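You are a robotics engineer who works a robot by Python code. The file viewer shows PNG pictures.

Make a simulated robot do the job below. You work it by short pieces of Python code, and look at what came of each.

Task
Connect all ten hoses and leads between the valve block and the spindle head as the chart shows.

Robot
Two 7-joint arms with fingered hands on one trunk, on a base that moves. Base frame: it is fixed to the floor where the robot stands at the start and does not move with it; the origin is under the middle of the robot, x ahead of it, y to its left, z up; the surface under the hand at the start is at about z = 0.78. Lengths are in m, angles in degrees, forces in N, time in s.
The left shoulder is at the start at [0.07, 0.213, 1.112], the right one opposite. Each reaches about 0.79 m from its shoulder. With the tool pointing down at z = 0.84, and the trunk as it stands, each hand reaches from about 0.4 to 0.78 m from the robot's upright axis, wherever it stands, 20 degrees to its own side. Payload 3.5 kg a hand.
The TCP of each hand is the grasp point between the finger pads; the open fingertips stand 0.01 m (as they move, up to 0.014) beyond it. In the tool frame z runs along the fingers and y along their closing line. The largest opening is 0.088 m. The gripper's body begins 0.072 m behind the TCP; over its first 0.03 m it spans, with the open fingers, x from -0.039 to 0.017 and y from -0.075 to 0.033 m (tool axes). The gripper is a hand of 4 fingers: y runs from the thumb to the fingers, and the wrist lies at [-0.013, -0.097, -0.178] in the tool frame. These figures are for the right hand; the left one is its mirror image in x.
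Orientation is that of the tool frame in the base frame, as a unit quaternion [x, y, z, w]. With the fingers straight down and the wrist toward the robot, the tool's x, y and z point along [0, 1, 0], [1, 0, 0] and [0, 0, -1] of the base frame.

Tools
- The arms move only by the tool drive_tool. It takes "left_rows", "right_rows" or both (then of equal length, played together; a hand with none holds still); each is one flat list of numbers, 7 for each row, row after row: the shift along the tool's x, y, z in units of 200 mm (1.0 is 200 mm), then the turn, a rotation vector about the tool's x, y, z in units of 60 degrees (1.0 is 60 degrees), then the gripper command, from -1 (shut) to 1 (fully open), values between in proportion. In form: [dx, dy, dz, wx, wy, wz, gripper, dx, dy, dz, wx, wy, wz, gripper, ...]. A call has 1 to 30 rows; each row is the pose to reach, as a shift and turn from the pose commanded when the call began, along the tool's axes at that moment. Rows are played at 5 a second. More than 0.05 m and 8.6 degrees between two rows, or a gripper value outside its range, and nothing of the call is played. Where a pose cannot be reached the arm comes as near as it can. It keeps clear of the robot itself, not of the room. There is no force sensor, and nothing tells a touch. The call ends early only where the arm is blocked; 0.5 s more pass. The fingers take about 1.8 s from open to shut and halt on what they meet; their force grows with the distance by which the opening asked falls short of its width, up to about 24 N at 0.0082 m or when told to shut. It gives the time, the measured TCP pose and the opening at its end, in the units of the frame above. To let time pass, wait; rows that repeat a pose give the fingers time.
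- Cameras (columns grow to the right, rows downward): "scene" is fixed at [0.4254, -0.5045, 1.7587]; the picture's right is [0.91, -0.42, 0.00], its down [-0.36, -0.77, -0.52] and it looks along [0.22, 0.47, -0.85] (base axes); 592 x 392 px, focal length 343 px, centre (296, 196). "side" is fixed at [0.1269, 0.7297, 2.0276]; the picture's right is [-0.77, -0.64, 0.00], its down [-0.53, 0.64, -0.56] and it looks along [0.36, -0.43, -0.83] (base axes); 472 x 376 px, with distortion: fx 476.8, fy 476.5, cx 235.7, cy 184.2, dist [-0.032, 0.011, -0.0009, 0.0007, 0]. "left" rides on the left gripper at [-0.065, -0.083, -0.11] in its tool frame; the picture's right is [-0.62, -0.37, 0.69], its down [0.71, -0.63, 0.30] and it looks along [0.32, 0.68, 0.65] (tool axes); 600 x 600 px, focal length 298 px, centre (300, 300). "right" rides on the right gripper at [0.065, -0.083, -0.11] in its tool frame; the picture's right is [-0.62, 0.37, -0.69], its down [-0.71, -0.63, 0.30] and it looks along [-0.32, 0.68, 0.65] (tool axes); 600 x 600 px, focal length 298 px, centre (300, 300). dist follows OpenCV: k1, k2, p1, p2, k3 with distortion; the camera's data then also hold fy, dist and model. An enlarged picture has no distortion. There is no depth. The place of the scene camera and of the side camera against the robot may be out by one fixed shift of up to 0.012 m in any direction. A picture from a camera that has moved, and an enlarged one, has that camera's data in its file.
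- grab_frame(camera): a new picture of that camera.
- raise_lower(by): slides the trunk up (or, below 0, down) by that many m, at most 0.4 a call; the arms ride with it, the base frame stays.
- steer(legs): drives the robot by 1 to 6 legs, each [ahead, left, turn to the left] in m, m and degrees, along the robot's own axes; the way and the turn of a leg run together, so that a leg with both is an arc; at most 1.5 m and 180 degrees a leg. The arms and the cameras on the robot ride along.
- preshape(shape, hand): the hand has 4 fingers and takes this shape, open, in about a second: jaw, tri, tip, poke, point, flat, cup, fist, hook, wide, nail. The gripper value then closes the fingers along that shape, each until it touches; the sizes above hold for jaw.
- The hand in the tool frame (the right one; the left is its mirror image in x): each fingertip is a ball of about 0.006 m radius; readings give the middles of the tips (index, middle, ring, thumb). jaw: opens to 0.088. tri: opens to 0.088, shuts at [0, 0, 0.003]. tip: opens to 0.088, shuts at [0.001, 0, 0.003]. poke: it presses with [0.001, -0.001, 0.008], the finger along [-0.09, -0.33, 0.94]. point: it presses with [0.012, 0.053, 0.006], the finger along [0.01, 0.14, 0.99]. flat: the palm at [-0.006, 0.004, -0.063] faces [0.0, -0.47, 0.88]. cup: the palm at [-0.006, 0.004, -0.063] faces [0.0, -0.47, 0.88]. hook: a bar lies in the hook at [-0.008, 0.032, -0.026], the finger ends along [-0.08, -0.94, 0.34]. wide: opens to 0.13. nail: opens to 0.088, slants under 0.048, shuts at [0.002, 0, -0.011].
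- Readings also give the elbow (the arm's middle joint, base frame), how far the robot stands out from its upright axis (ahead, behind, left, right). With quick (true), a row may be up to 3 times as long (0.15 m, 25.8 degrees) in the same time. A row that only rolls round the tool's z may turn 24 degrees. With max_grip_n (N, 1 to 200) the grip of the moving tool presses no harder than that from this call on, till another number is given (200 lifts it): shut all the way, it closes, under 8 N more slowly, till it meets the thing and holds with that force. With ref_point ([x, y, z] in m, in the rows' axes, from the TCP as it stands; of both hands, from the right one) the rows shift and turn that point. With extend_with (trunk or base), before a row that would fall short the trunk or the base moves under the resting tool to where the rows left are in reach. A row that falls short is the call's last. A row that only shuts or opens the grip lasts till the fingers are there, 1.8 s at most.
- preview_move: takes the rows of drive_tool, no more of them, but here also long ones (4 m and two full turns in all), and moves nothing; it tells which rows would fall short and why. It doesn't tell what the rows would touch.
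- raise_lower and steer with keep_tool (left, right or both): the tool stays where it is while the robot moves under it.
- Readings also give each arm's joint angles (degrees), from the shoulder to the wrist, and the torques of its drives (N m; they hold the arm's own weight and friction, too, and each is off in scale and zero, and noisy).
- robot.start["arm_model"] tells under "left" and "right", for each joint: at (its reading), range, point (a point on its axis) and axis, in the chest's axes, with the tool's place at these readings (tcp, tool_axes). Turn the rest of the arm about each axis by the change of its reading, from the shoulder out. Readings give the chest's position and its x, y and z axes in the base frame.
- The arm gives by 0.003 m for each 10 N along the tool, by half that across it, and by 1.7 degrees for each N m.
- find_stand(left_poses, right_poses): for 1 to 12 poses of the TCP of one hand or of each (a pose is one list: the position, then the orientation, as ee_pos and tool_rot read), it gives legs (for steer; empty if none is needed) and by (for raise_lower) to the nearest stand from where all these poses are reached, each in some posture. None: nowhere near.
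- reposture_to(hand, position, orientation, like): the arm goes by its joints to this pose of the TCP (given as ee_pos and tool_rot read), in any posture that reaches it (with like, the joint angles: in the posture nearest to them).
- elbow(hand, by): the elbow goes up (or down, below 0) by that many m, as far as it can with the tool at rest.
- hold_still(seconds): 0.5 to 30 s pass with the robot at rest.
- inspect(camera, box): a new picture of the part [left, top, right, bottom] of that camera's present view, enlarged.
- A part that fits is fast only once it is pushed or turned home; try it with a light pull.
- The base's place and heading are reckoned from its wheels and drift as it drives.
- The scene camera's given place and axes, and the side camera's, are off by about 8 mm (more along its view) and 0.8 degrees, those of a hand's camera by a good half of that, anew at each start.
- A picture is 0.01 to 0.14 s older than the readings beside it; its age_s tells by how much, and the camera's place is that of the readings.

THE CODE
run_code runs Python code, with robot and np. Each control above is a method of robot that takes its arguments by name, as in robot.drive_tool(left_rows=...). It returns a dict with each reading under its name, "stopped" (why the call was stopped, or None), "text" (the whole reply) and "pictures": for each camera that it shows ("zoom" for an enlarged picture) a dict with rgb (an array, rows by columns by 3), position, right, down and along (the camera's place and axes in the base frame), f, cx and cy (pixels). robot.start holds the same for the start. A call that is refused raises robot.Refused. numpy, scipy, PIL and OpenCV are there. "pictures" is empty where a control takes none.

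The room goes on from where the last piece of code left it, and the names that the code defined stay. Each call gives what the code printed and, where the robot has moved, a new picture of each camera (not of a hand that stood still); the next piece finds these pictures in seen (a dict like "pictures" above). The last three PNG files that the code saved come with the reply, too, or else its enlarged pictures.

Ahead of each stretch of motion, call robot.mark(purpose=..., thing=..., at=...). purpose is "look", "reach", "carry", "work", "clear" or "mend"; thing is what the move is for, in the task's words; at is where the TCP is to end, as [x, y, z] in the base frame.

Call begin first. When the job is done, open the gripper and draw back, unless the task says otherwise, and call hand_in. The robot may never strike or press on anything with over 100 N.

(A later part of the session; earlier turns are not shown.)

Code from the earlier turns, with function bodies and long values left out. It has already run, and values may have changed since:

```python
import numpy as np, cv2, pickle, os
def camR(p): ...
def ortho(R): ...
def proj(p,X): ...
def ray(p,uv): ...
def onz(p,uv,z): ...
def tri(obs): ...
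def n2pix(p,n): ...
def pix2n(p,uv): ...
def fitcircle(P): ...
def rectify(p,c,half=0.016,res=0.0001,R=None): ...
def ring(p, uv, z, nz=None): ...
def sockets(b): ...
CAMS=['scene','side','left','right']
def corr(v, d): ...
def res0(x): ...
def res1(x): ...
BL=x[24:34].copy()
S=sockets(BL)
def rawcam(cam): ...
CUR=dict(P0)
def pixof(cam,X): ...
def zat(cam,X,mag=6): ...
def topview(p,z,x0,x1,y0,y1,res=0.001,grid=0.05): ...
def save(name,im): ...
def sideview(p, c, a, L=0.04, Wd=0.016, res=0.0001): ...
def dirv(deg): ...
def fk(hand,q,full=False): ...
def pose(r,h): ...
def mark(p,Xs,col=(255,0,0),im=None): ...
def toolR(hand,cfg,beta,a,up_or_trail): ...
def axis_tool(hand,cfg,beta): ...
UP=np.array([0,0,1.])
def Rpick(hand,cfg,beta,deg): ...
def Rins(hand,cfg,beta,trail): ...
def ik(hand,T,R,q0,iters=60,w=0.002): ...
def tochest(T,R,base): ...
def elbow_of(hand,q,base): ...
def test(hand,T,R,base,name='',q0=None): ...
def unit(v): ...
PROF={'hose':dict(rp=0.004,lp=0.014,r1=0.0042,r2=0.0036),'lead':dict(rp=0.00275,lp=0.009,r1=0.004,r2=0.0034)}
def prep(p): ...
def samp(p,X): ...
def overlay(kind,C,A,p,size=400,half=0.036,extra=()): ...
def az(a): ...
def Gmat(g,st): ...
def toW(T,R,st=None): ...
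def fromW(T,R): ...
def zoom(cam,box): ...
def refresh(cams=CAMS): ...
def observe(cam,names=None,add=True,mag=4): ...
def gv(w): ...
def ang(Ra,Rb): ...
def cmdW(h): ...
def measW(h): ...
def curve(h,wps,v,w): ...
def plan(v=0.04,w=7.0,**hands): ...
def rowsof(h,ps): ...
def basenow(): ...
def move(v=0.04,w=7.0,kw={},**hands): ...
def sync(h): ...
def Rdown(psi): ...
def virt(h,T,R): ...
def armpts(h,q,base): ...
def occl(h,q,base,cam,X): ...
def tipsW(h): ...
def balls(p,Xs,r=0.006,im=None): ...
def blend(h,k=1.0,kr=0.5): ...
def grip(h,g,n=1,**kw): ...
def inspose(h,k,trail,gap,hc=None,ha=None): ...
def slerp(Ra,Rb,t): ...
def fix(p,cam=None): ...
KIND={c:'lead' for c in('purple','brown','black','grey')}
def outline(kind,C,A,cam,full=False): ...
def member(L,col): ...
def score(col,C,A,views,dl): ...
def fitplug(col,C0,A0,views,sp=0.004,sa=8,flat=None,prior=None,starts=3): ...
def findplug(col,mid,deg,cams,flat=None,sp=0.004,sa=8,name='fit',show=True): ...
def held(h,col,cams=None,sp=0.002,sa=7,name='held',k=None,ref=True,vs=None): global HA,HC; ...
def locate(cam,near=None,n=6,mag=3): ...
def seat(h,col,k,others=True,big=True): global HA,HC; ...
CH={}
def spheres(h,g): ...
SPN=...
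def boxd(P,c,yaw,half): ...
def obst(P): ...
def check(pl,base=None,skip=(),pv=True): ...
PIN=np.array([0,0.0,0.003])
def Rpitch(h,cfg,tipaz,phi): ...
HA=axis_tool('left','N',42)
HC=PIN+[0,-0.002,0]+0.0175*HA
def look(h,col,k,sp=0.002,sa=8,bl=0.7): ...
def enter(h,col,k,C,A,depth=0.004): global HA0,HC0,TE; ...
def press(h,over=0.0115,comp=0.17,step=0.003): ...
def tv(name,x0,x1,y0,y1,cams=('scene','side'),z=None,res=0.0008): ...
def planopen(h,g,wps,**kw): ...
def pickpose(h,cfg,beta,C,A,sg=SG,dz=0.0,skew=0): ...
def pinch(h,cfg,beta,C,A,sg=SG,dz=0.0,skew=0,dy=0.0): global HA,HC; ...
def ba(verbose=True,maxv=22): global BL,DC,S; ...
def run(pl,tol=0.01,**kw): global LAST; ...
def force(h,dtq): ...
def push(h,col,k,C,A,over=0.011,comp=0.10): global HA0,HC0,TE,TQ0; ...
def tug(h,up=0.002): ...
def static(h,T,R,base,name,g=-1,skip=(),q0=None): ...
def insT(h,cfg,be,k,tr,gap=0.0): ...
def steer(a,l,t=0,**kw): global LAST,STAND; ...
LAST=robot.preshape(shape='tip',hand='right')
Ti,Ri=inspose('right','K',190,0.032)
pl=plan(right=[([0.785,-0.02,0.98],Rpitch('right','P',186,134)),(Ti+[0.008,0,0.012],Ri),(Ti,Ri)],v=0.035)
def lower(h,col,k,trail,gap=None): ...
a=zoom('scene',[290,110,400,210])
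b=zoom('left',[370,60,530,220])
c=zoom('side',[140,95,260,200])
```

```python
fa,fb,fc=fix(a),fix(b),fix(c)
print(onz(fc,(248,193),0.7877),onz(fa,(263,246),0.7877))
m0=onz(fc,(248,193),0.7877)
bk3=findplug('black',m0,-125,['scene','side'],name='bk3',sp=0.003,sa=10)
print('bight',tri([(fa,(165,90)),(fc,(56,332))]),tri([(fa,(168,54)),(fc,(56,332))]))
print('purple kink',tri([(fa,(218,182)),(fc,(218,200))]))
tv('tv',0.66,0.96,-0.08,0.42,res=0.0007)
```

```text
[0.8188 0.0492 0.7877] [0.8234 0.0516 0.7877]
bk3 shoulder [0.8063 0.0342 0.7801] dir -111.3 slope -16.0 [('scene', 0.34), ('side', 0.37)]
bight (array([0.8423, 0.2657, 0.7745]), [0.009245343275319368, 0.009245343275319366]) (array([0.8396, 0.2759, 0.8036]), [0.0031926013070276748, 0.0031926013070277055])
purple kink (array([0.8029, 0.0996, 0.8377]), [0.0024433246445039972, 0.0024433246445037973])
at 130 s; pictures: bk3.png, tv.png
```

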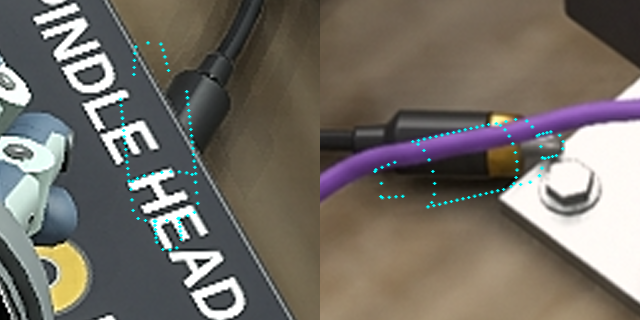

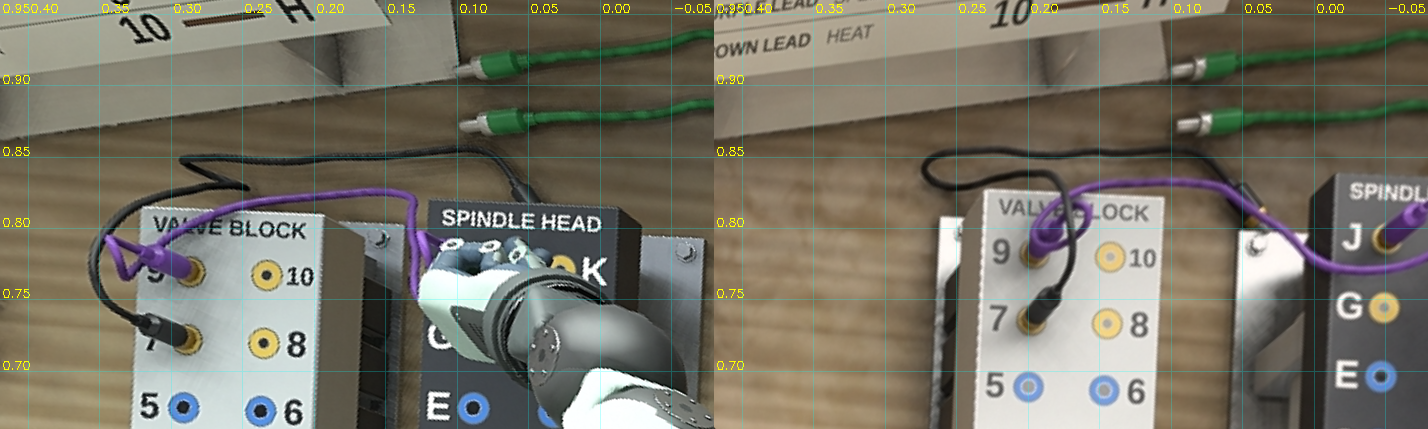

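```python
bk3=findplug('black',[0.819,0.049],-135,['scene','side'],flat=0.7877,name='bk3',sp=0.002,sa=5)
M=bk3[0]-0.02*bk3[1]; d0=az(bk3[1])
print('spindle corners',[onz(fix(zoom('scene',[300,150,360,200])),u,BL[6]) for u in ()])
PUR=np.array([[0.775,0.225,0.885],[0.795,0.17,0.86],[0.803,0.10,0.838],[0.765,0.065,0.875],[0.715,0.045,0.92],[0.70,0.03,0.96]])
PUR=np.vstack([np.linspace(PUR[i],PUR[i+1],6) for i in range(len(PUR)-1)])
def cordclear(h,T,R,pts,g=-0.4):
    s=spheres(h,g); P=T+s[:,:3]@R.T; d=np.linalg.norm(P[:,None]-pts[None],axis=2).min(1)-s[:,3]-0.003
    return {SPN[i]:round(d[i]*1000) for i in range(len(d)) if d[i]<0.005}
for b in(basenow(),[0.24,0.2,0,1.08]):
    for be,sk in((60,0),(70,0),(70,12),(80,0),(80,12)):
        R_=Rpick('right','N',be,d0+sk); static('right',M-R_@PIN,R_,b,'R N %d sk%d'%(be,sk),g=-0.4,q0=[110,0,20,70,40,0,0]); print('    ',cordclear('right',M-R_@PIN,R_,PUR))
    for be in(65,75): static('right',*insT('right','N',be,'K',-90,0.003),b,'K N%d'%be)
for be,sk in((55,0),(65,0),(65,12)):
    R_=Rpick('left','P',be,d0+sk); static('left',M-R_@PIN,R_,[0.24,0.1,0,1.08],'L P %d sk%d'%(be,sk),g=-0.4); print('    ',cordclear('left',M-R_@PIN,R_,PUR))
```

```text
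bk3 shoulder [0.8029 0.0384 0.7877] dir -144.2 slope 0.0 [('scene', 0.24), ('side', 0.41)]
spindle corners []
R N 60 sk0             [ 81 -22 -47  20   0 -80  68] e 0.045 m 0 {'chart': (5, 'cam')}
     {}
R N 70 sk0             [ 83 -22 -40  22   9 -72  65] e 0.031 m 0 {}
     {}
R N 70 sk12            [ 86 -22 -16  28  47 -51  23] e 0.044 m 0 {'valve': (21, 'cam')}
     {'tbase': 2}
R N 80 sk0             [ 91 -22  -6  34  49 -46  35] e 0.019 m 0 {'spindle': (15, 'heel')}
     {'tbase': 5}
R N 80 sk12            [ 95 -16  22  42  61 -19  14] e 0.000 m 7 {'spindle': (9, 'heel')}
     {'tbase': 1}
K N65                  [107  67  40  95 -14 -24 -20] e 0.000 m 49 {'spindle': (10, 'rpip')}
K N75                  [ 95  67  48  90 -25 -28 -14] e 0.000 m 54 {'spindle': (3, 'rpip')}
R N 60 sk0             [ 83 -22 -30  25  59 -74  18] e 0.089 m 0 {'chart': (5, 'cam')}
     {}
R N 70 sk0             [ 99 -22   5  45  64 -44  24] e 0.029 m 0 {}
     {}
R N 70 sk12            [105 -19  20  58  65 -24  18] e 0.000 m 4 {'valve': (21, 'cam')}
     {'tbase': 2}
R N 80 sk0             [107 -15  25  62  66 -22  32] e 0.000 m 8 {'spindle': (15, 'heel')}
     {'tbase': 5}
R N 80 sk12            [109  -8  32  72  65  -8  25] e 0.000 m 15 {'spindle': (9, 'heel')}
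     {'tbase': 1}
K N65                  [124  80  33 110  -1 -21 -26] e 0.000 m 34 {'spindle': (10, 'rpip')}
K N75                  [113  79  36 106 -16 -26 -20] e 0.000 m 38 {'spindle': (3, 'rpip')}
L P 55 sk0             [ 87   2  43  37  -9 -53 -37] e 0.000 m 25 {'table': (16, 'rdip'), 'chart': (8, 'edge'), 'p9': (21, 'fore1')}
     {}
L P 65 sk0             [ 96   3  38  52  -7 -39 -41] e 0.000 m 26 {'chart': (21, 'edge')}
     {}
L P 65 sk12            [100   6  39  64  -3 -24 -35] e 0.000 m 29 {'valve': (17, 'flange'), 'chart': (21, 'edge')}
     {'tbase': 2}
at 130 s; pictures: bk3.png
```

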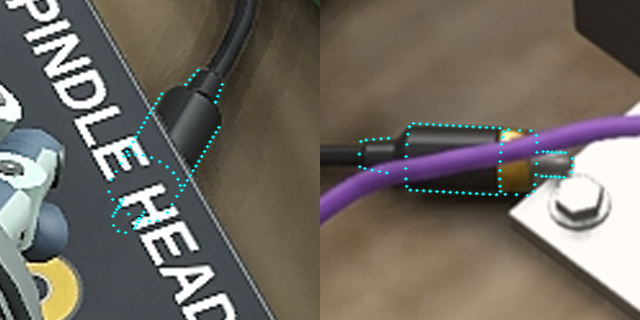

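```python
X,e=tri([(fa,(331,123)),(fb,(39,419)),(fc,(134,131))]); print(X,e); CH['BR']=X
print('spindle far corners',onz(fa,(221,193),BL[6]),onz(fa,(289,306),BL[6]),onz(fc,(278,141),BL[6]),'valve',onz(fa,(126,45),BL[2]),onz(fa,(174,139),BL[2]))
ARC=np.array([[0.70,0.228,0.90],[0.705,0.235,0.935],[0.745,0.25,0.94],[0.80,0.22,0.90],[0.83,0.25,0.83],[0.84,0.28,0.80]]); ARC=np.vstack([np.linspace(ARC[i],ARC[i+1],6) for i in range(len(ARC)-1)])
for b in([0.24,0.1,0,1.11],[0.24,0.08,0,1.11],[0.22,0.06,0,1.08]):
    for be,sk in((58,5),(63,5)):
        R_=Rpick('left','P',be,d0+sk); q=static('left',M-R_@PIN,R_,b,'L P %d sk%d'%(be,sk),g=-0.4); print('    ',cordclear('left',M-R_@PIN,R_,np.vstack([PUR,ARC])))
    for tr in(160,170,235): 
        static('left',*insT('left','P',64,'K',tr,0.0),b,'K P64 %d'%tr); print('    ',cordclear('left',*insT('left','P',64,'K',tr),PUR))
    static('left',*insT('left','P',52,'H',190,0.0),b,'H');static('left',*insT('left','P',52,'10',200,0.0),b,'10')
```

```text
[0.9073 0.099  0.8559] [0.0030885335690404073, 0.0014537906481488735, 0.00163629245673006]
spindle far corners [0.7732 0.0491 0.8962] [ 0.7694 -0.0685  0.8962] [0.7754 0.0501 0.8962] valve [0.7889 0.2571 0.8603] [0.7787 0.1412 0.8603]
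L P 58 sk5             [ 88   3  41  45  -9 -41 -37] e 0.000 m 26 {'table': (18, 'rdip'), 'chart': (10, 'edge')}
     {}
L P 63 sk5             [ 91   3  38  51  -7 -35 -39] e 0.000 m 26 {'table': (21, 'rdip'), 'chart': (15, 'edge')}
     {'tbase': 5}
K P64 160              [ 114    4   40  111  -22   33 -139] e 0.000 m 27 {'pJ': (14, 'tmcp')}
     {}
K P64 170              [ 112    3   47  113   -8   45 -131] e 0.000 m 26 {'spindle': (9, 'cam'), 'pJ': (18, 'tip')}
     {}
K P64 235              [106 -22  58  63  84  29 -32] e 0.187 m 0 {'spindle': (15, 'cam')}
     {}
H                      [109  -7  72 113  58  50 -72] e 0.000 m 16 {'spindle': (16, 'cam')}
10                     [125  14  28 129   2  55 -98] e 0.000 m 15 {'valve': (16, 'cam'), 'p7': (19, 'tmcp')}
L P 58 sk5             [ 89   6  39  47 -11 -42 -38] e 0.000 m 29 {'table': (18, 'rdip'), 'chart': (10, 'edge')}
     {}
L P 63 sk5             [ 92   6  37  53  -9 -35 -40] e 0.000 m 29 {'table': (21, 'rdip'), 'chart': (15, 'edge')}
     {'tbase': 5}
K P64 160              [ 116    6   36  113  -26   32 -141] e 0.000 m 29 {'pJ': (14, 'tmcp')}
     {}
K P64 170              [ 114    5   43  116  -13   45 -132] e 0.000 m 28 {'spindle': (9, 'cam'), 'pJ': (18, 'tip')}
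     {}
K P64 235              [109 -22  56  69  84  26 -29] e 0.163 m 0 {'spindle': (15, 'cam')}
     {}
H                      [112  -5  69 117  55  51 -70] e 0.000 m 18 {'spindle': (16, 'cam')}
10                     [ 126   16   22  130   -8   54 -106] e 0.000 m 14 {'valve': (16, 'cam'), 'p7': (19, 'tmcp')}
L P 58 sk5             [ 90   7  40  42 -11 -48 -36] e 0.000 m 30 {'table': (18, 'rdip'), 'chart': (10, 'edge'), 'p9': (18, 'fore1')}
     {}
L P 63 sk5             [ 94   7  37  49  -9 -41 -38] e 0.000 m 30 {'table': (21, 'rdip'), 'chart': (15, 'edge')}
     {'tbase': 5}
K P64 160              [ 122    9   34  113  -26   26 -137] e 0.000 m 31 {'pJ': (14, 'tmcp')}
     {}
K P64 170              [ 121    7   40  116  -14   39 -128] e 0.000 m 28 {'spindle': (9, 'cam'), 'pJ': (18, 'tip')}
     {}
K P64 235              [115 -22  58  72  84  24 -34] e 0.122 m 0 {'spindle': (15, 'cam')}
     {}
H                      [122  -1  64 119  45  44 -72] e 0.000 m 22 {'spindle': (16, 'cam')}
10                     [ 133   19   19  129   -8   46 -105] e 0.000 m 15 {'valve': (16, 'cam'), 'p7': (19, 'tmcp')}
at 130 s; pictures: none, as the robot has not moved
```

```python
T,R=cmdW('right'); RparkR=Rpick('right','P',50,115)
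robot.mark(purpose='mend',thing='dropped black lead plug',at=[float(x) for x in M])
pl=plan(right=[(T+[-0.02,-0.02,0.03],R,gv(0.02)),([0.59,-0.15,0.99],RparkR,gv(0.03))]); check(pl,pv=False); run(pl)
steer(0.04,-0.12)
observe('left'); observe('right'); ba()
bk3=findplug('black',bk3[0]-0.016*bk3[1],bk3[1],['scene','side','left','right'],flat=0.7877,name='bk3',sp=0.0015,sa=4)
Tp,Rp=pickpose('left','P',62,*bk3,skew=5,sg=0.019); T,R=cmdW('left')
wps=[([0.79,0.22,1.02],slerp(R,Rp,0.6)),(Tp+[0,0.005,0.16],Rp,gv(0.026)),(Tp+[0,0,0.045],Rp)]
check(plan(left=wps+[(Tp,Rp)],v=0.03))
```

```text
right 20 rows; margin (15, 6) err 0.0000 end q [153.  40. -39.  97. -60. -47. -20.] {'spindle': (30.7, 'itip', 0), 'pJ': (33.8, 'itip', 0)}
right t=134.9 at [ 0.5914 -0.1495  0.9898] off [ 1.4  0.5 -0.2] 0.2 deg open 0.0279 q [160.  43. -37. 100. -48. -50. -25.] cz 1.108
None [0.2321, 0.0785, -0.1]
left 3(1.3,-0.5) 5(1.4,-0.6) 6(1.4,-0.7) 4(1.3,-0.6) E(1.3,-1.4) G(1.5,-1.5) H(1.5,-1.7)
right 1(-0.2,0.5) 2(-0.3,0.5) 3(-0.2,0.6) 4(-0.2,0.5) 5(-0.1,0.6) 6(-0.2,0.6) 8(-0.1,0.6) A(-0.4,0.7) C(-0.3,0.7) E(-0.2,0.7) 10(0.0,0.6) G(-0.1,0.7) H(-0.2,0.6) K(-0.0,0.6) B(-0.5,0.6) D(-0.4,0.6) F(-0.3,0.6)
ba: rms 0.13 valve shift [-0.  -0.1 -0.2] z 0.8600941895035458 odo [-1.01  0.13 -0.  ] left [0.6 1.7 2.2]| right [ 1.7 -2.   3.8] last [ 0.07  0.24  0.55  0.   -0.01  0.05]
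bk3 shoulder [0.8028 0.0384 0.7877] dir -143.8 slope 0.0 [('scene', 0.22), ('side', 0.39), ('left', 0.27), ('right', 0.05)]
left 21 rows; margin (30, 20) err 0.0000 end q [ 88.   7.  51.  47.   7. -39. -53.] {'table': (1.8, 'itip', 20), 'valve': (25.1, 'flange', 20), 'spindle': (27.9, 'ttip', 18), 'chart': (15.5, 'edge', 20), 'p9': (26.7, 'fore1', 20)}
every row is in reach
at 137 s; pictures: scene, right, left, side, bk3.png
```

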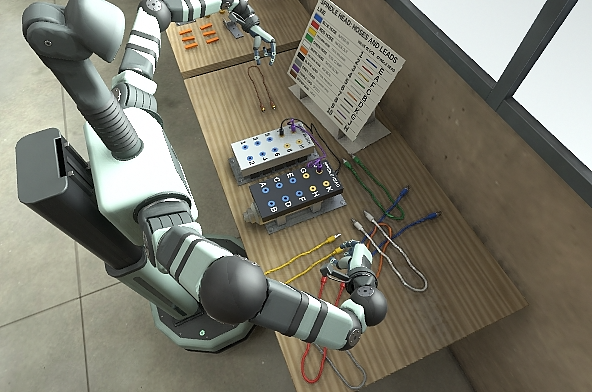

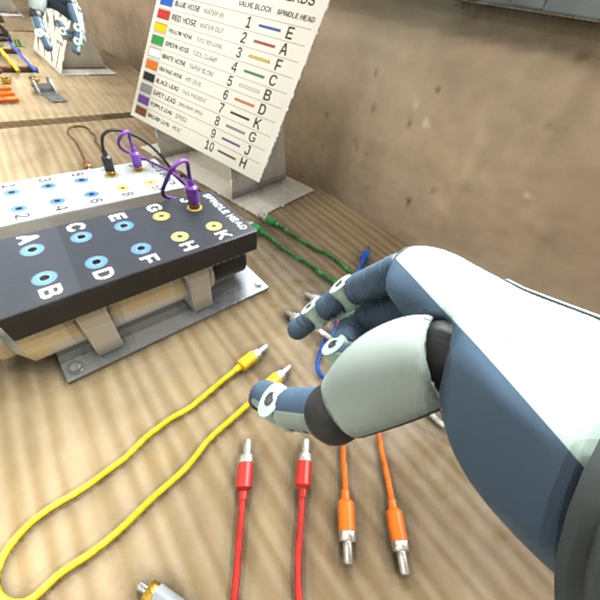

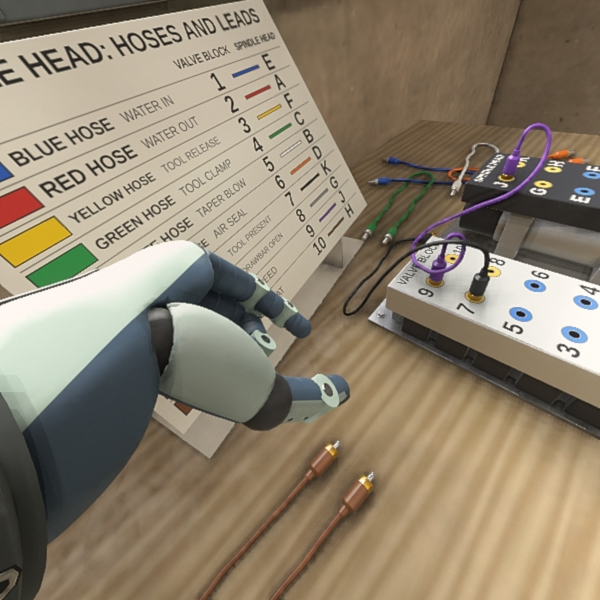

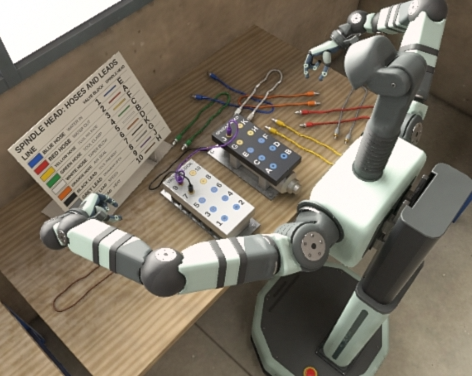

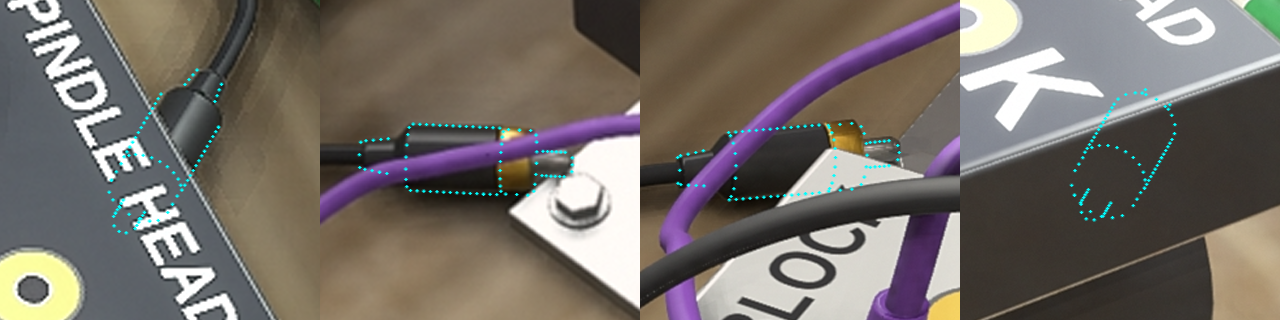

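```python
robot.mark(purpose='mend',thing='pick up the dropped black lead plug',at=[float(x) for x in Tp])
move(left=wps,v=0.03)
refresh(); blend('left'); locate('left',M)
bk3b=findplug('black',bk3[0]-0.016*bk3[1],bk3[1],['scene','left'],name='bk3',sp=0.0015,sa=4)
save('z1',zoom('scene',[290,90,400,190])['rgb']); save('z2',zoom('right',[130,100,330,300])['rgb'])
```

```text
left t=140.7 at [0.8197 0.0495 0.8367] off [ 0.5 -1.   1.4] 0.2 deg open 0.0242 q [ 94.  11.  54.  56.  12. -37. -54.] cz 1.1106
left 
bk3 shoulder [0.8034 0.0386 0.7881] dir -143.9 slope 3.2 [('scene', 0.21), ('left', 0.4)]
at 141 s; pictures: scene, left, side, bk3.png, z1.png, z2.png
```

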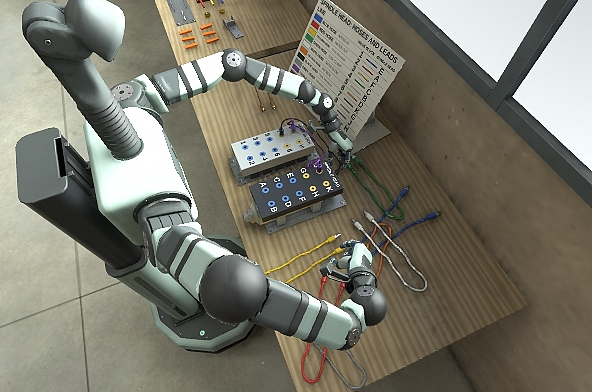

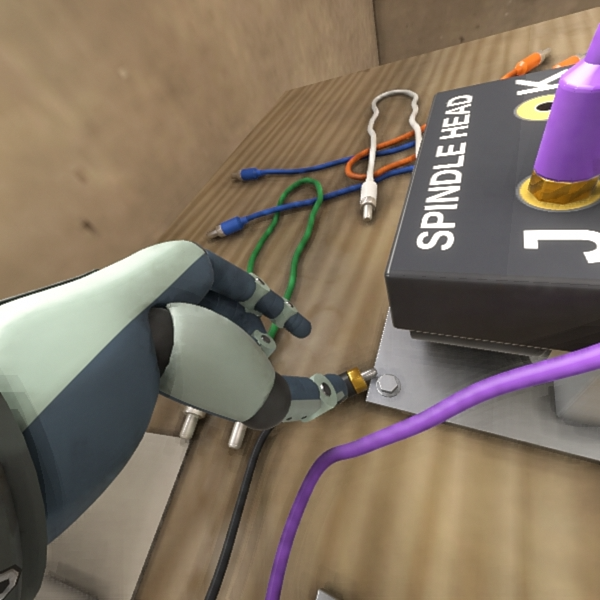

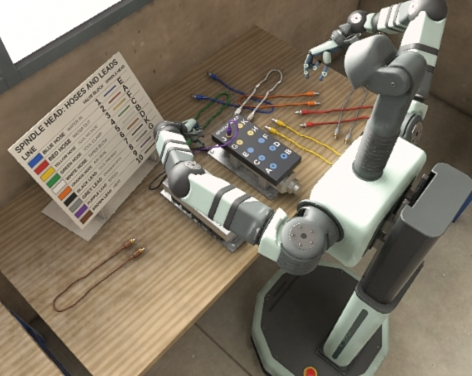

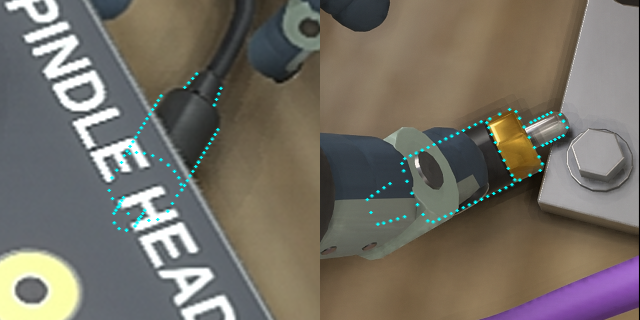

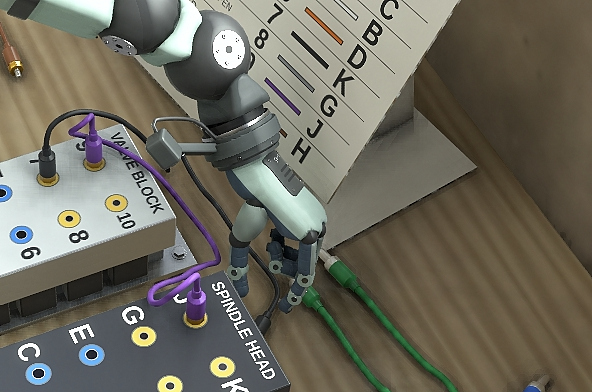

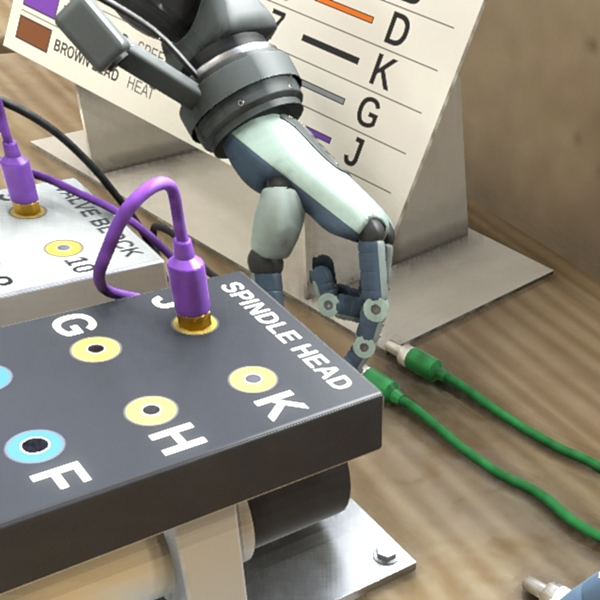

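```python
C0=(bk3[0]+bk3b[0])/2; C0[2]=0.7877
Tp,Rp=pinch('left','P',62,C0,bk3[1],skew=5,sg=0.019,dz=-0.0014)
def holdcheck(h,col,cams=None):
    refresh([h]); blend(h,0.5); C,A,vs=held(h,col,cams=cams or [h],sp=0.0012,sa=5,ref=False)
    T,R=cmdW(h); pc=np.array(LAST[h+'_fingertips'])[[0,3]].mean(0); e=pc-HC; e-=(e@HA)*HA; u=unit(np.array([0,0,1.])-HA[2]*HA)
    print('  fingertips beyond the axis by %.1f mm'%(e@u*1000)); return C,A,vs
C,A,vs=holdcheck('left','black')
```

```text
left t=141.9 at [0.8182 0.0503 0.7907] off [-1.2 -0.3  1.8] 0.2 deg open 0.0242 q [ 88.   8.  53.  49.   9. -38. -55.] cz 1.1096
left t=142.6 at [0.8182 0.0503 0.7902] off [-1.2 -0.3  1.3] 0.1 deg open 0.011 q [ 88.   8.  53.  49.   9. -38. -55.] cz 1.1095
[[-0.0021  0.0097  0.003 ]
 [-0.0024 -0.0154  0.0027]]
held [-0.0167 -0.0021  0.0086] [-0.9247 -0.028   0.3798] beta 67.7 pinch at s=-15.5 off [ 0.1 -1.2  0.2] [('left', 0.39)]
  fingertips beyond the axis by 0.2 mm
at 143 s; pictures: scene, left, side, held.png
```

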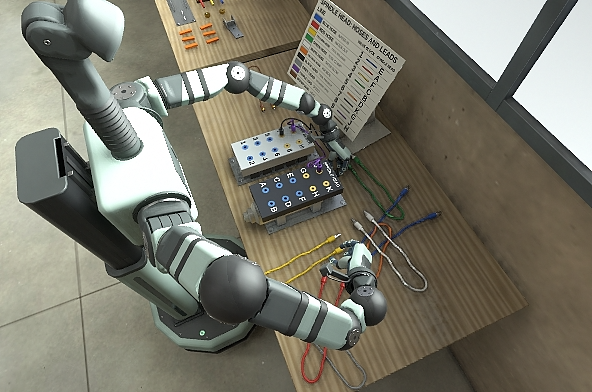

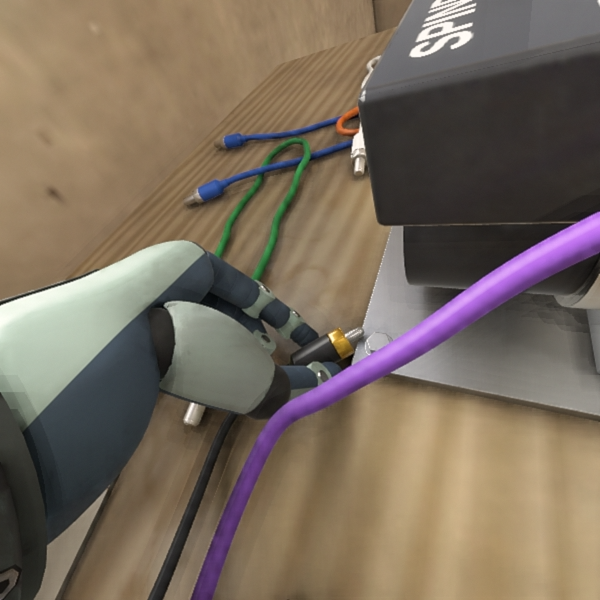

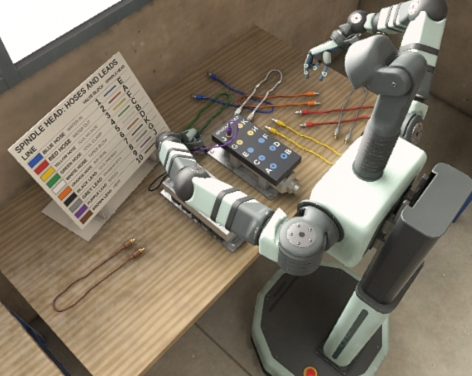

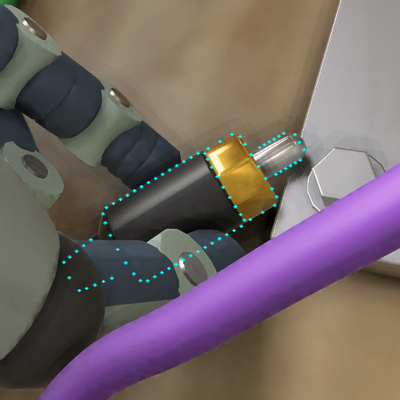

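```python
HA=axis_tool('left','P',66); HC=np.array([-0.002,-0.002,0.003])+0.016*HA
Ti,Ri=inspose('left','K',160,0.032)
robot.mark(purpose='carry',thing='second black lead plug to spindle head K',at=[float(x) for x in inspose('left','K',160,0)[0]])
T,R=cmdW('left')
wps=[(T+[0.003,0.0,0.04],R,None,0.02),(T+[0.002,-0.005,0.15],R),([0.785,-0.02,0.995],slerp(R,Ri,0.6)),(Ti+[0.008,-0.008,0.035],Ri),(Ti,Ri)]
pl=plan(left=wps,v=0.035); check(pl); check(plan(left=wps+[inspose('left','K',160,-0.003)]),pv=False); run(pl)
def look(h,col,k,sp=0.002,sa=8,bl=0.7):
    refresh()
    if bl: blend(h,bl)
    for c in('left','right'): locate(c,S[k],n=6 if c!=h else 4)
    C,A,vs=held(h,col,k=k,sp=sp,sa=sa,ref=False)
    pc=np.array(LAST[h+'_fingertips'])[[0,3]].mean(0); e=pc-HC; e-=(e@HA)*HA; u=unit(np.array([0,0,1.])-HA[2]*HA)
    print('  fingertips beyond the axis by %.1f mm'%(e@u*1000),np.array(LAST[h+'_fingertips'])[[0,3]].ravel()); return C,A,vs
C,A,vs=look('left','black','K',sa=10)
```

```text
left 23 rows; margin (28, 22) err 0.0000 end q [ 114.   13.   45.  114.  -17.   29. -144.] {'table': (6.0, 'itip', 0), 'valve': (28.3, 'flange', 0), 'spindle': (32.0, 'ttip', 0), 'chart': (16.6, 'edge', 0), 'p9': (30.6, 'fore1', 0), 'pJ': (23.8, 'tmcp', 22)}
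every row is in reach
left 23 rows; margin (23, 22) err 0.0000 end q [ 109.   11.   41.  111.  -23.   30. -149.] {'table': (5.5, 'itip', 0), 'valve': (27.9, 'flange', 0), 'spindle': (8.6, 'itip', 22), 'chart': (16.3, 'edge', 0), 'p9': (30.1, 'fore1', 0), 'pJ': (11.2, 'tmcp', 22)}
left t=147.6 at [ 0.7287 -0.0338  0.947 ] off [ 0.1  0.2 -0.1] 0.2 deg open 0.0109 q [ 118.   10.   40.  114.  -22.   30. -142.] cz 1.1091
left K(1.2,-3.1) H(0.4,-2.9) G(0.3,-2.2) F(-0.3,-2.8)
  view corr [ 0.97  0.67 -0.77  0.1  -0.02 -0.05]
right K(1.5,-0.8) H(1.5,-0.8) G(1.5,-0.9) F(1.5,-0.9) E(1.5,-0.9) D(1.6,-1.0)
  view corr [-0.43  0.01 -0.37 -0.04 -0.18  0.01]
held [-0.017  -0.0023  0.0084] [-0.9232  0.0241  0.3836] beta 67.4 pinch at s=-16.1 off [0.  0.2 0.1] [('scene', 0.26), ('side', 0.25), ('left', 0.41), ('right', 0.43)]
  tip - socket [-1.8  0.5 23.1] shoulder - socket [-1.5  0.6 32.1] tilt [-1.9 -0.9]
  fingertips beyond the axis by 0.1 mm [-0.0015  0.008   0.0031 -0.0027 -0.0129  0.0015]
at 148 s; pictures: scene, left, side, held.png
```

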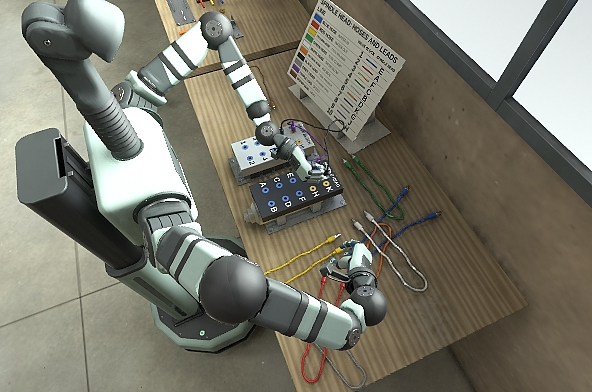

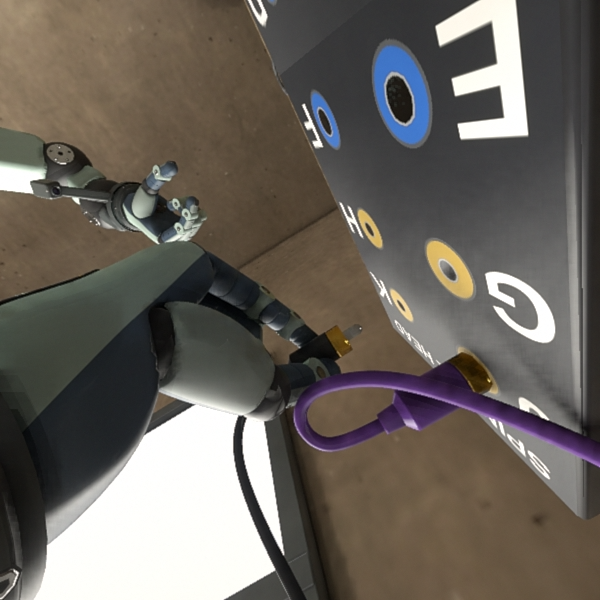

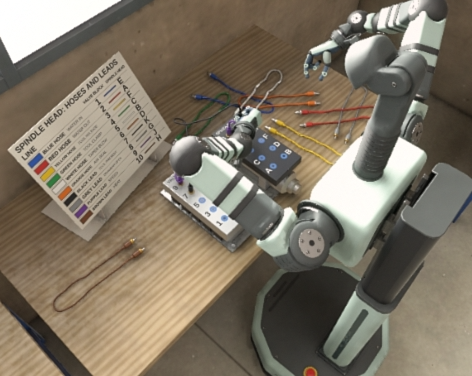

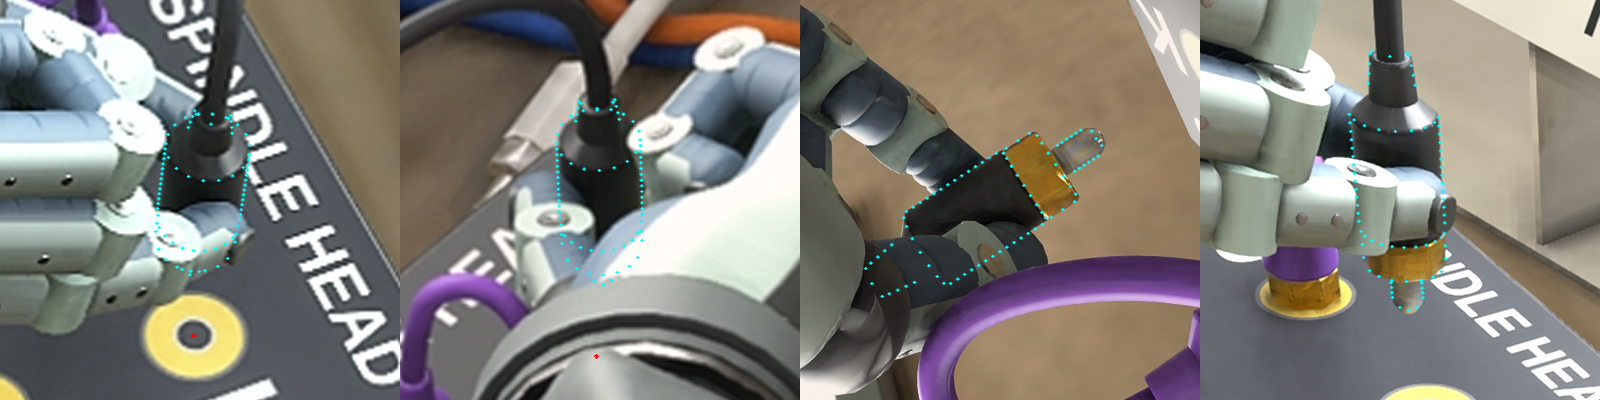

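```python
def aligned(col,k,C,A,tol=0.0022,ta=3.0):
    tip=C+PROF[KIND[col]]['lp']*A; d=tip-S[k]; return np.hypot(d[0],d[1])<tol and 0.0012<d[2]<0.006 and np.degrees(np.hypot(A[0],A[1]))<ta
C,A,vs=lower('left','black','K',160)
os.replace('held.png','held0.png')
if aligned('black','K',C,A) and score('black',C[None],A[None],[v for v in vs if v[0]['cam']=='left'],0.0003)[0]>0.3:
    push('left','black','K',C,A,over=0.012,comp=0.3)
    C,A,vs=seat('left','black','K')
```

```text
left 3 rows; margin (25, 2) err 0.0000 end q [ 114.    9.   39.  112.  -24.   31. -147.] {'spindle': (23.3, 'itip', 2), 'pJ': (14.9, 'tmcp', 2)}
left t=149.4 at [ 0.7283 -0.0342  0.9256] off [-0.7  0.7 -1.3] 0.5 deg open 0.0108 q [ 114.    9.   39.  113.  -25.   31. -147.] cz 1.1091
left G(2.4,-2.9)
  view corr [ 0.3  -0.49 -0.07  0.05  0.03 -0.01]
right K(1.5,-0.9) H(1.4,-0.9) F(1.5,-0.9) E(1.5,-0.8) D(1.5,-0.9)
  view corr [-0.48 -0.03 -0.16 -0.03 -0.18 -0.01]
held [-0.0178 -0.0021  0.008 ] [-0.9252  0.0295  0.3783] beta 67.8 pinch at s=-16.7 off [0.2 0.1 0.6] [('scene', 0.2), ('side', 0.27), ('left', 0.41), ('right', 0.4)]
  tip - socket [-0.7  0.   2.5] shoulder - socket [-0.7  0.1 11.5] tilt [-0.4 -0.2]
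  fingertips beyond the axis by 0.6 mm [-0.0015  0.008   0.0031 -0.0027 -0.0129  0.0015]
left t=151.5 at [ 0.7298 -0.033   0.9112] off [-1.2 -1.5  7.8] 1.0 deg open 0.0082 q [ 111.    9.   38.  111.  -28.   31. -151.] cz 1.1097
force on hand [-2.3 -0.8 15.3]
left 
right H(0.3,1.2) F(0.1,1.1) E(0.2,1.5) D(0.1,1.2) C(0.0,1.3) B(-0.0,1.1) A(-0.1,1.2)
  view corr [ 0.11  0.16 -0.03 -0.08  0.03 -0.01]
held [-0.0097 -0.0016  0.0063] [-0.9256  0.0908  0.3675] beta 68.3 pinch at s=-10.5 off [ 0.2  2.4 -0.1] [('scene', 0.2), ('side', 0.22), ('left', 0.18), ('right', 0.27)]
  tip - socket [  2.1   1.7 -12.9] shoulder - socket [ 2.5  2.3 -3.9] tilt [-2.2 -3.3]
at 152 s; pictures: scene, left, side, held0.png, held.png
```

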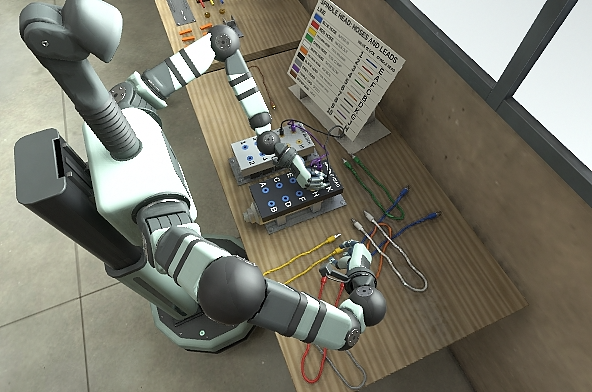

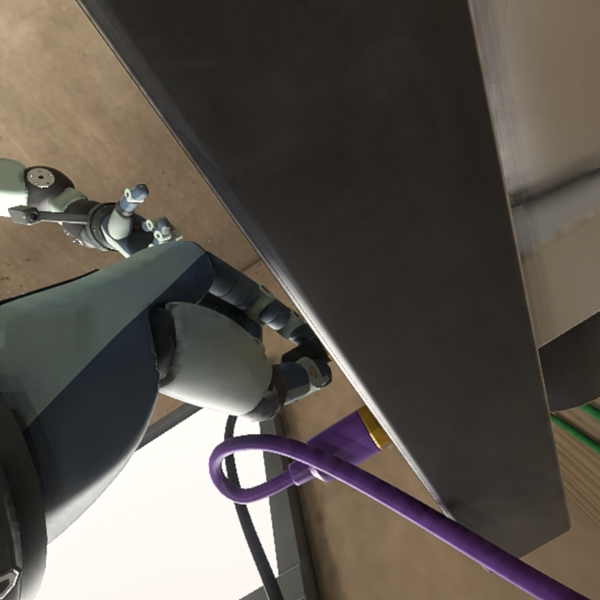

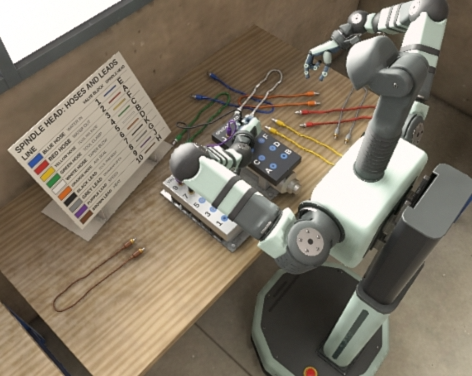

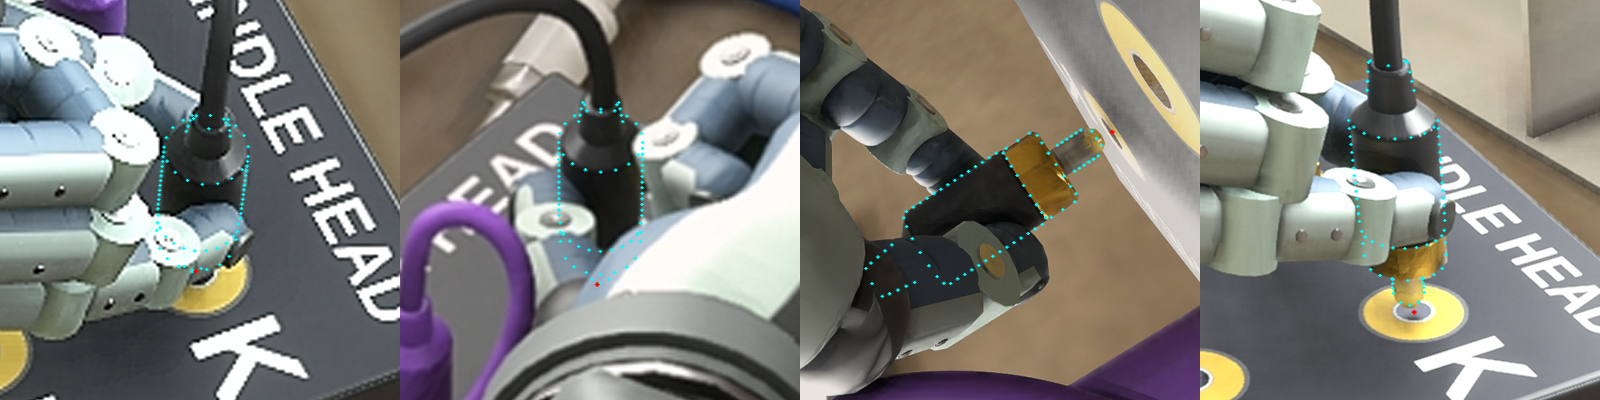

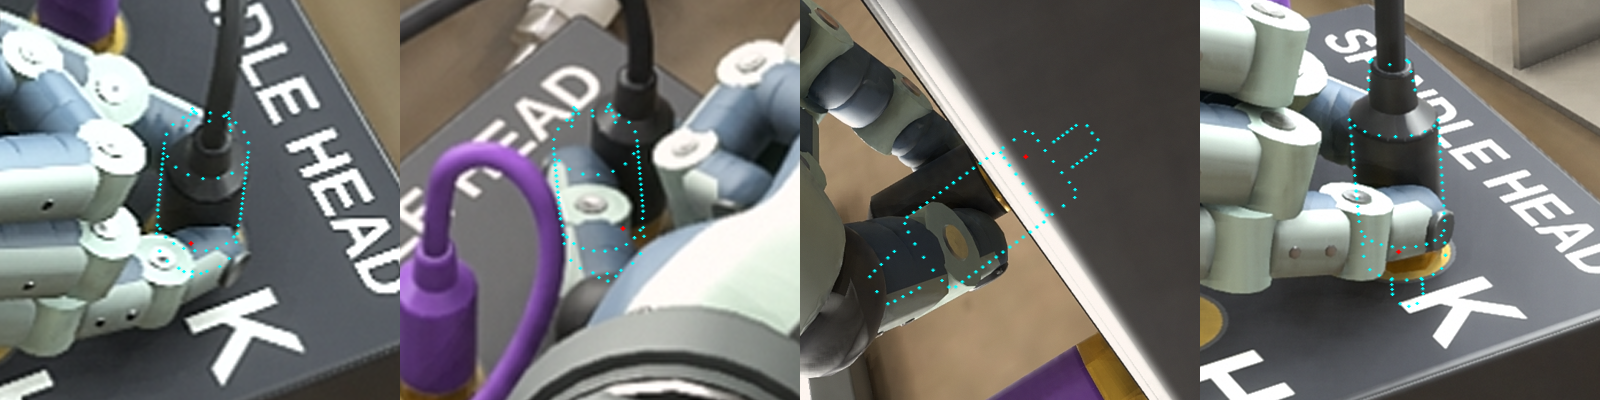

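```python
def seatfit(col,k,vs,g0=0.002):
    def prior(C,A):
        q=C+A*((C[:,2]-S[k][2]+0.002)/-A[:,2])[:,None]; return 0.02*((q[:,:2]-S[k][:2])**2).sum(1)/0.0006**2+5*np.maximum(0,S[k][2]-0.0003-C[:,2])/0.01
    C,A,sc=fitplug(col,S[k]+[0,0,g0],-UP,vs,0.003,4,prior=prior)
    print('seat',col,k,'gap %.1f'%((C-S[k])[2]*1000),'xy',np.round((C-S[k])[:2]*1000,1),'top leans',np.round(-np.degrees(A[:2]),1),[(p['cam'],s) for (p,w),s in zip(vs,sc)])
    save('seat',np.hstack([overlay(KIND[col],C,A,p,360,0.032) for p,w in vs])); return C,A
def views(X,cams=CAMS):
    vs=[]
    for c in cams:
        uv,d=pixof(c,X); H,W=CUR[c]['rgb'].shape[:2]
        if d>0.05 and 0<uv[0]<W and 0<uv[1]<H: vs.append((fix(zat(c,X,min(6,d*26))),1))
    return vs
def seat(h,col,k,cams=CAMS):
    refresh()
    for c in('left','right'):
        if c in cams: locate(c,S[k],n=6 if c!=h else 4)
    vs=views(S[k]+[0,0,0.014],cams); return seatfit(col,k,vs)+(vs,)
C,A=seatfit('black','K',vs); print(LAST['left_fingertips'])
```

```text
seat black K gap 0.8 xy [-0.2 -0.4] top leans [-0.2 -4.2] [('scene', 0.18), ('side', 0.25), ('left', 0.26), ('right', 0.26)]
[[-0.0008, 0.0091, 0.0032], [0.0072, -0.0014, -0.0502], [0.02, -0.0041, -0.0553], [0.0013, -0.0095, 0.0015]]
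at 152 s; pictures: seat.png
```

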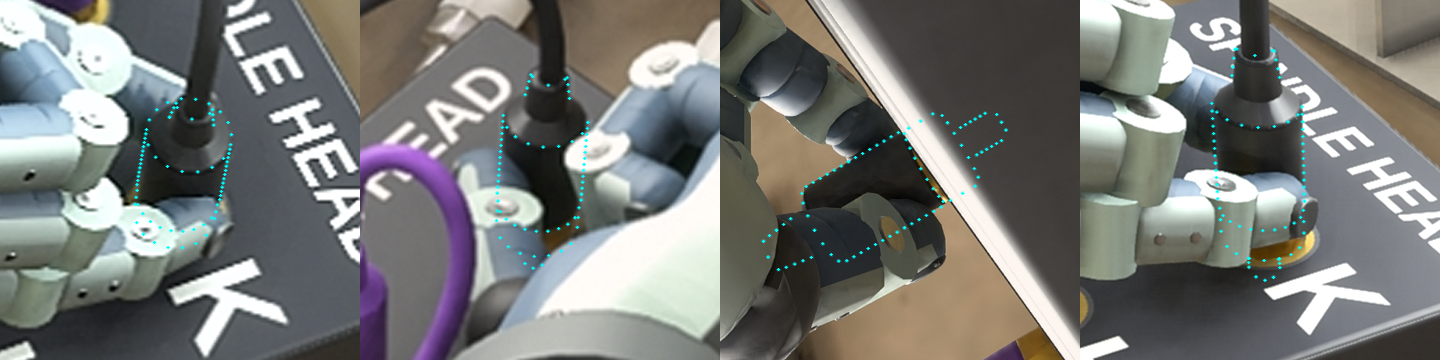

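```python
T,R=cmdW('left')
run({'left':[(T+np.array([0,0.0016,-0.002])*f,R,-1) for f in(0.5,1)]},tol=0.025); print(force('left',np.array(LAST['left_joint torques'])-TQ0))
TE=TE+[0,0,-0.001]; tug('left',0.001)
C,A,vs=seat('left','black','K')
br1=findplug('brown',[0.712,0.45],-95,['scene','side'],name='br1'); br2=findplug('brown',[0.754,0.445],-95,['scene','side'],name='br2')
```

```text
left t=152.2 at [ 0.7295 -0.0329  0.9101] off [-1.5 -3.   8.7] 1.1 deg open 0.0082 q [ 110.    9.   37.  111.  -29.   31. -151.] cz 1.1097
[-0.5034 -4.0708 15.6642]
left t=153.3 at [ 0.7299 -0.0331  0.9158] off [0.1 1.8 0.4] 0.1 deg open 0.008 q [ 112.    9.   38.  112.  -26.   31. -149.] cz 1.108
force on hand [ 1.  -0.3 -4.1]
left 
right H(1.1,0.2) F(1.1,0.0) E(1.1,0.1) D(1.2,-0.2)
  view corr [-0.17  0.07 -0.43 -0.1  -0.11  0.05]
seat black K gap 0.8 xy [0.5 0.6] top leans [2.4 0.3] [('scene', 0.2), ('side', 0.26), ('left', 0.32), ('right', 0.25)]
br1 shoulder [0.7075 0.4369 0.7918] dir -100.4 slope 3.2 [('scene', 0.05), ('side', 0.28)]
br2 shoulder [0.7509 0.4311 0.7884] dir -100.5 slope 5.1 [('scene', 0.18), ('side', 0.27)]
at 153 s; pictures: scene, left, side, seat.png, br1.png, br2.png
```

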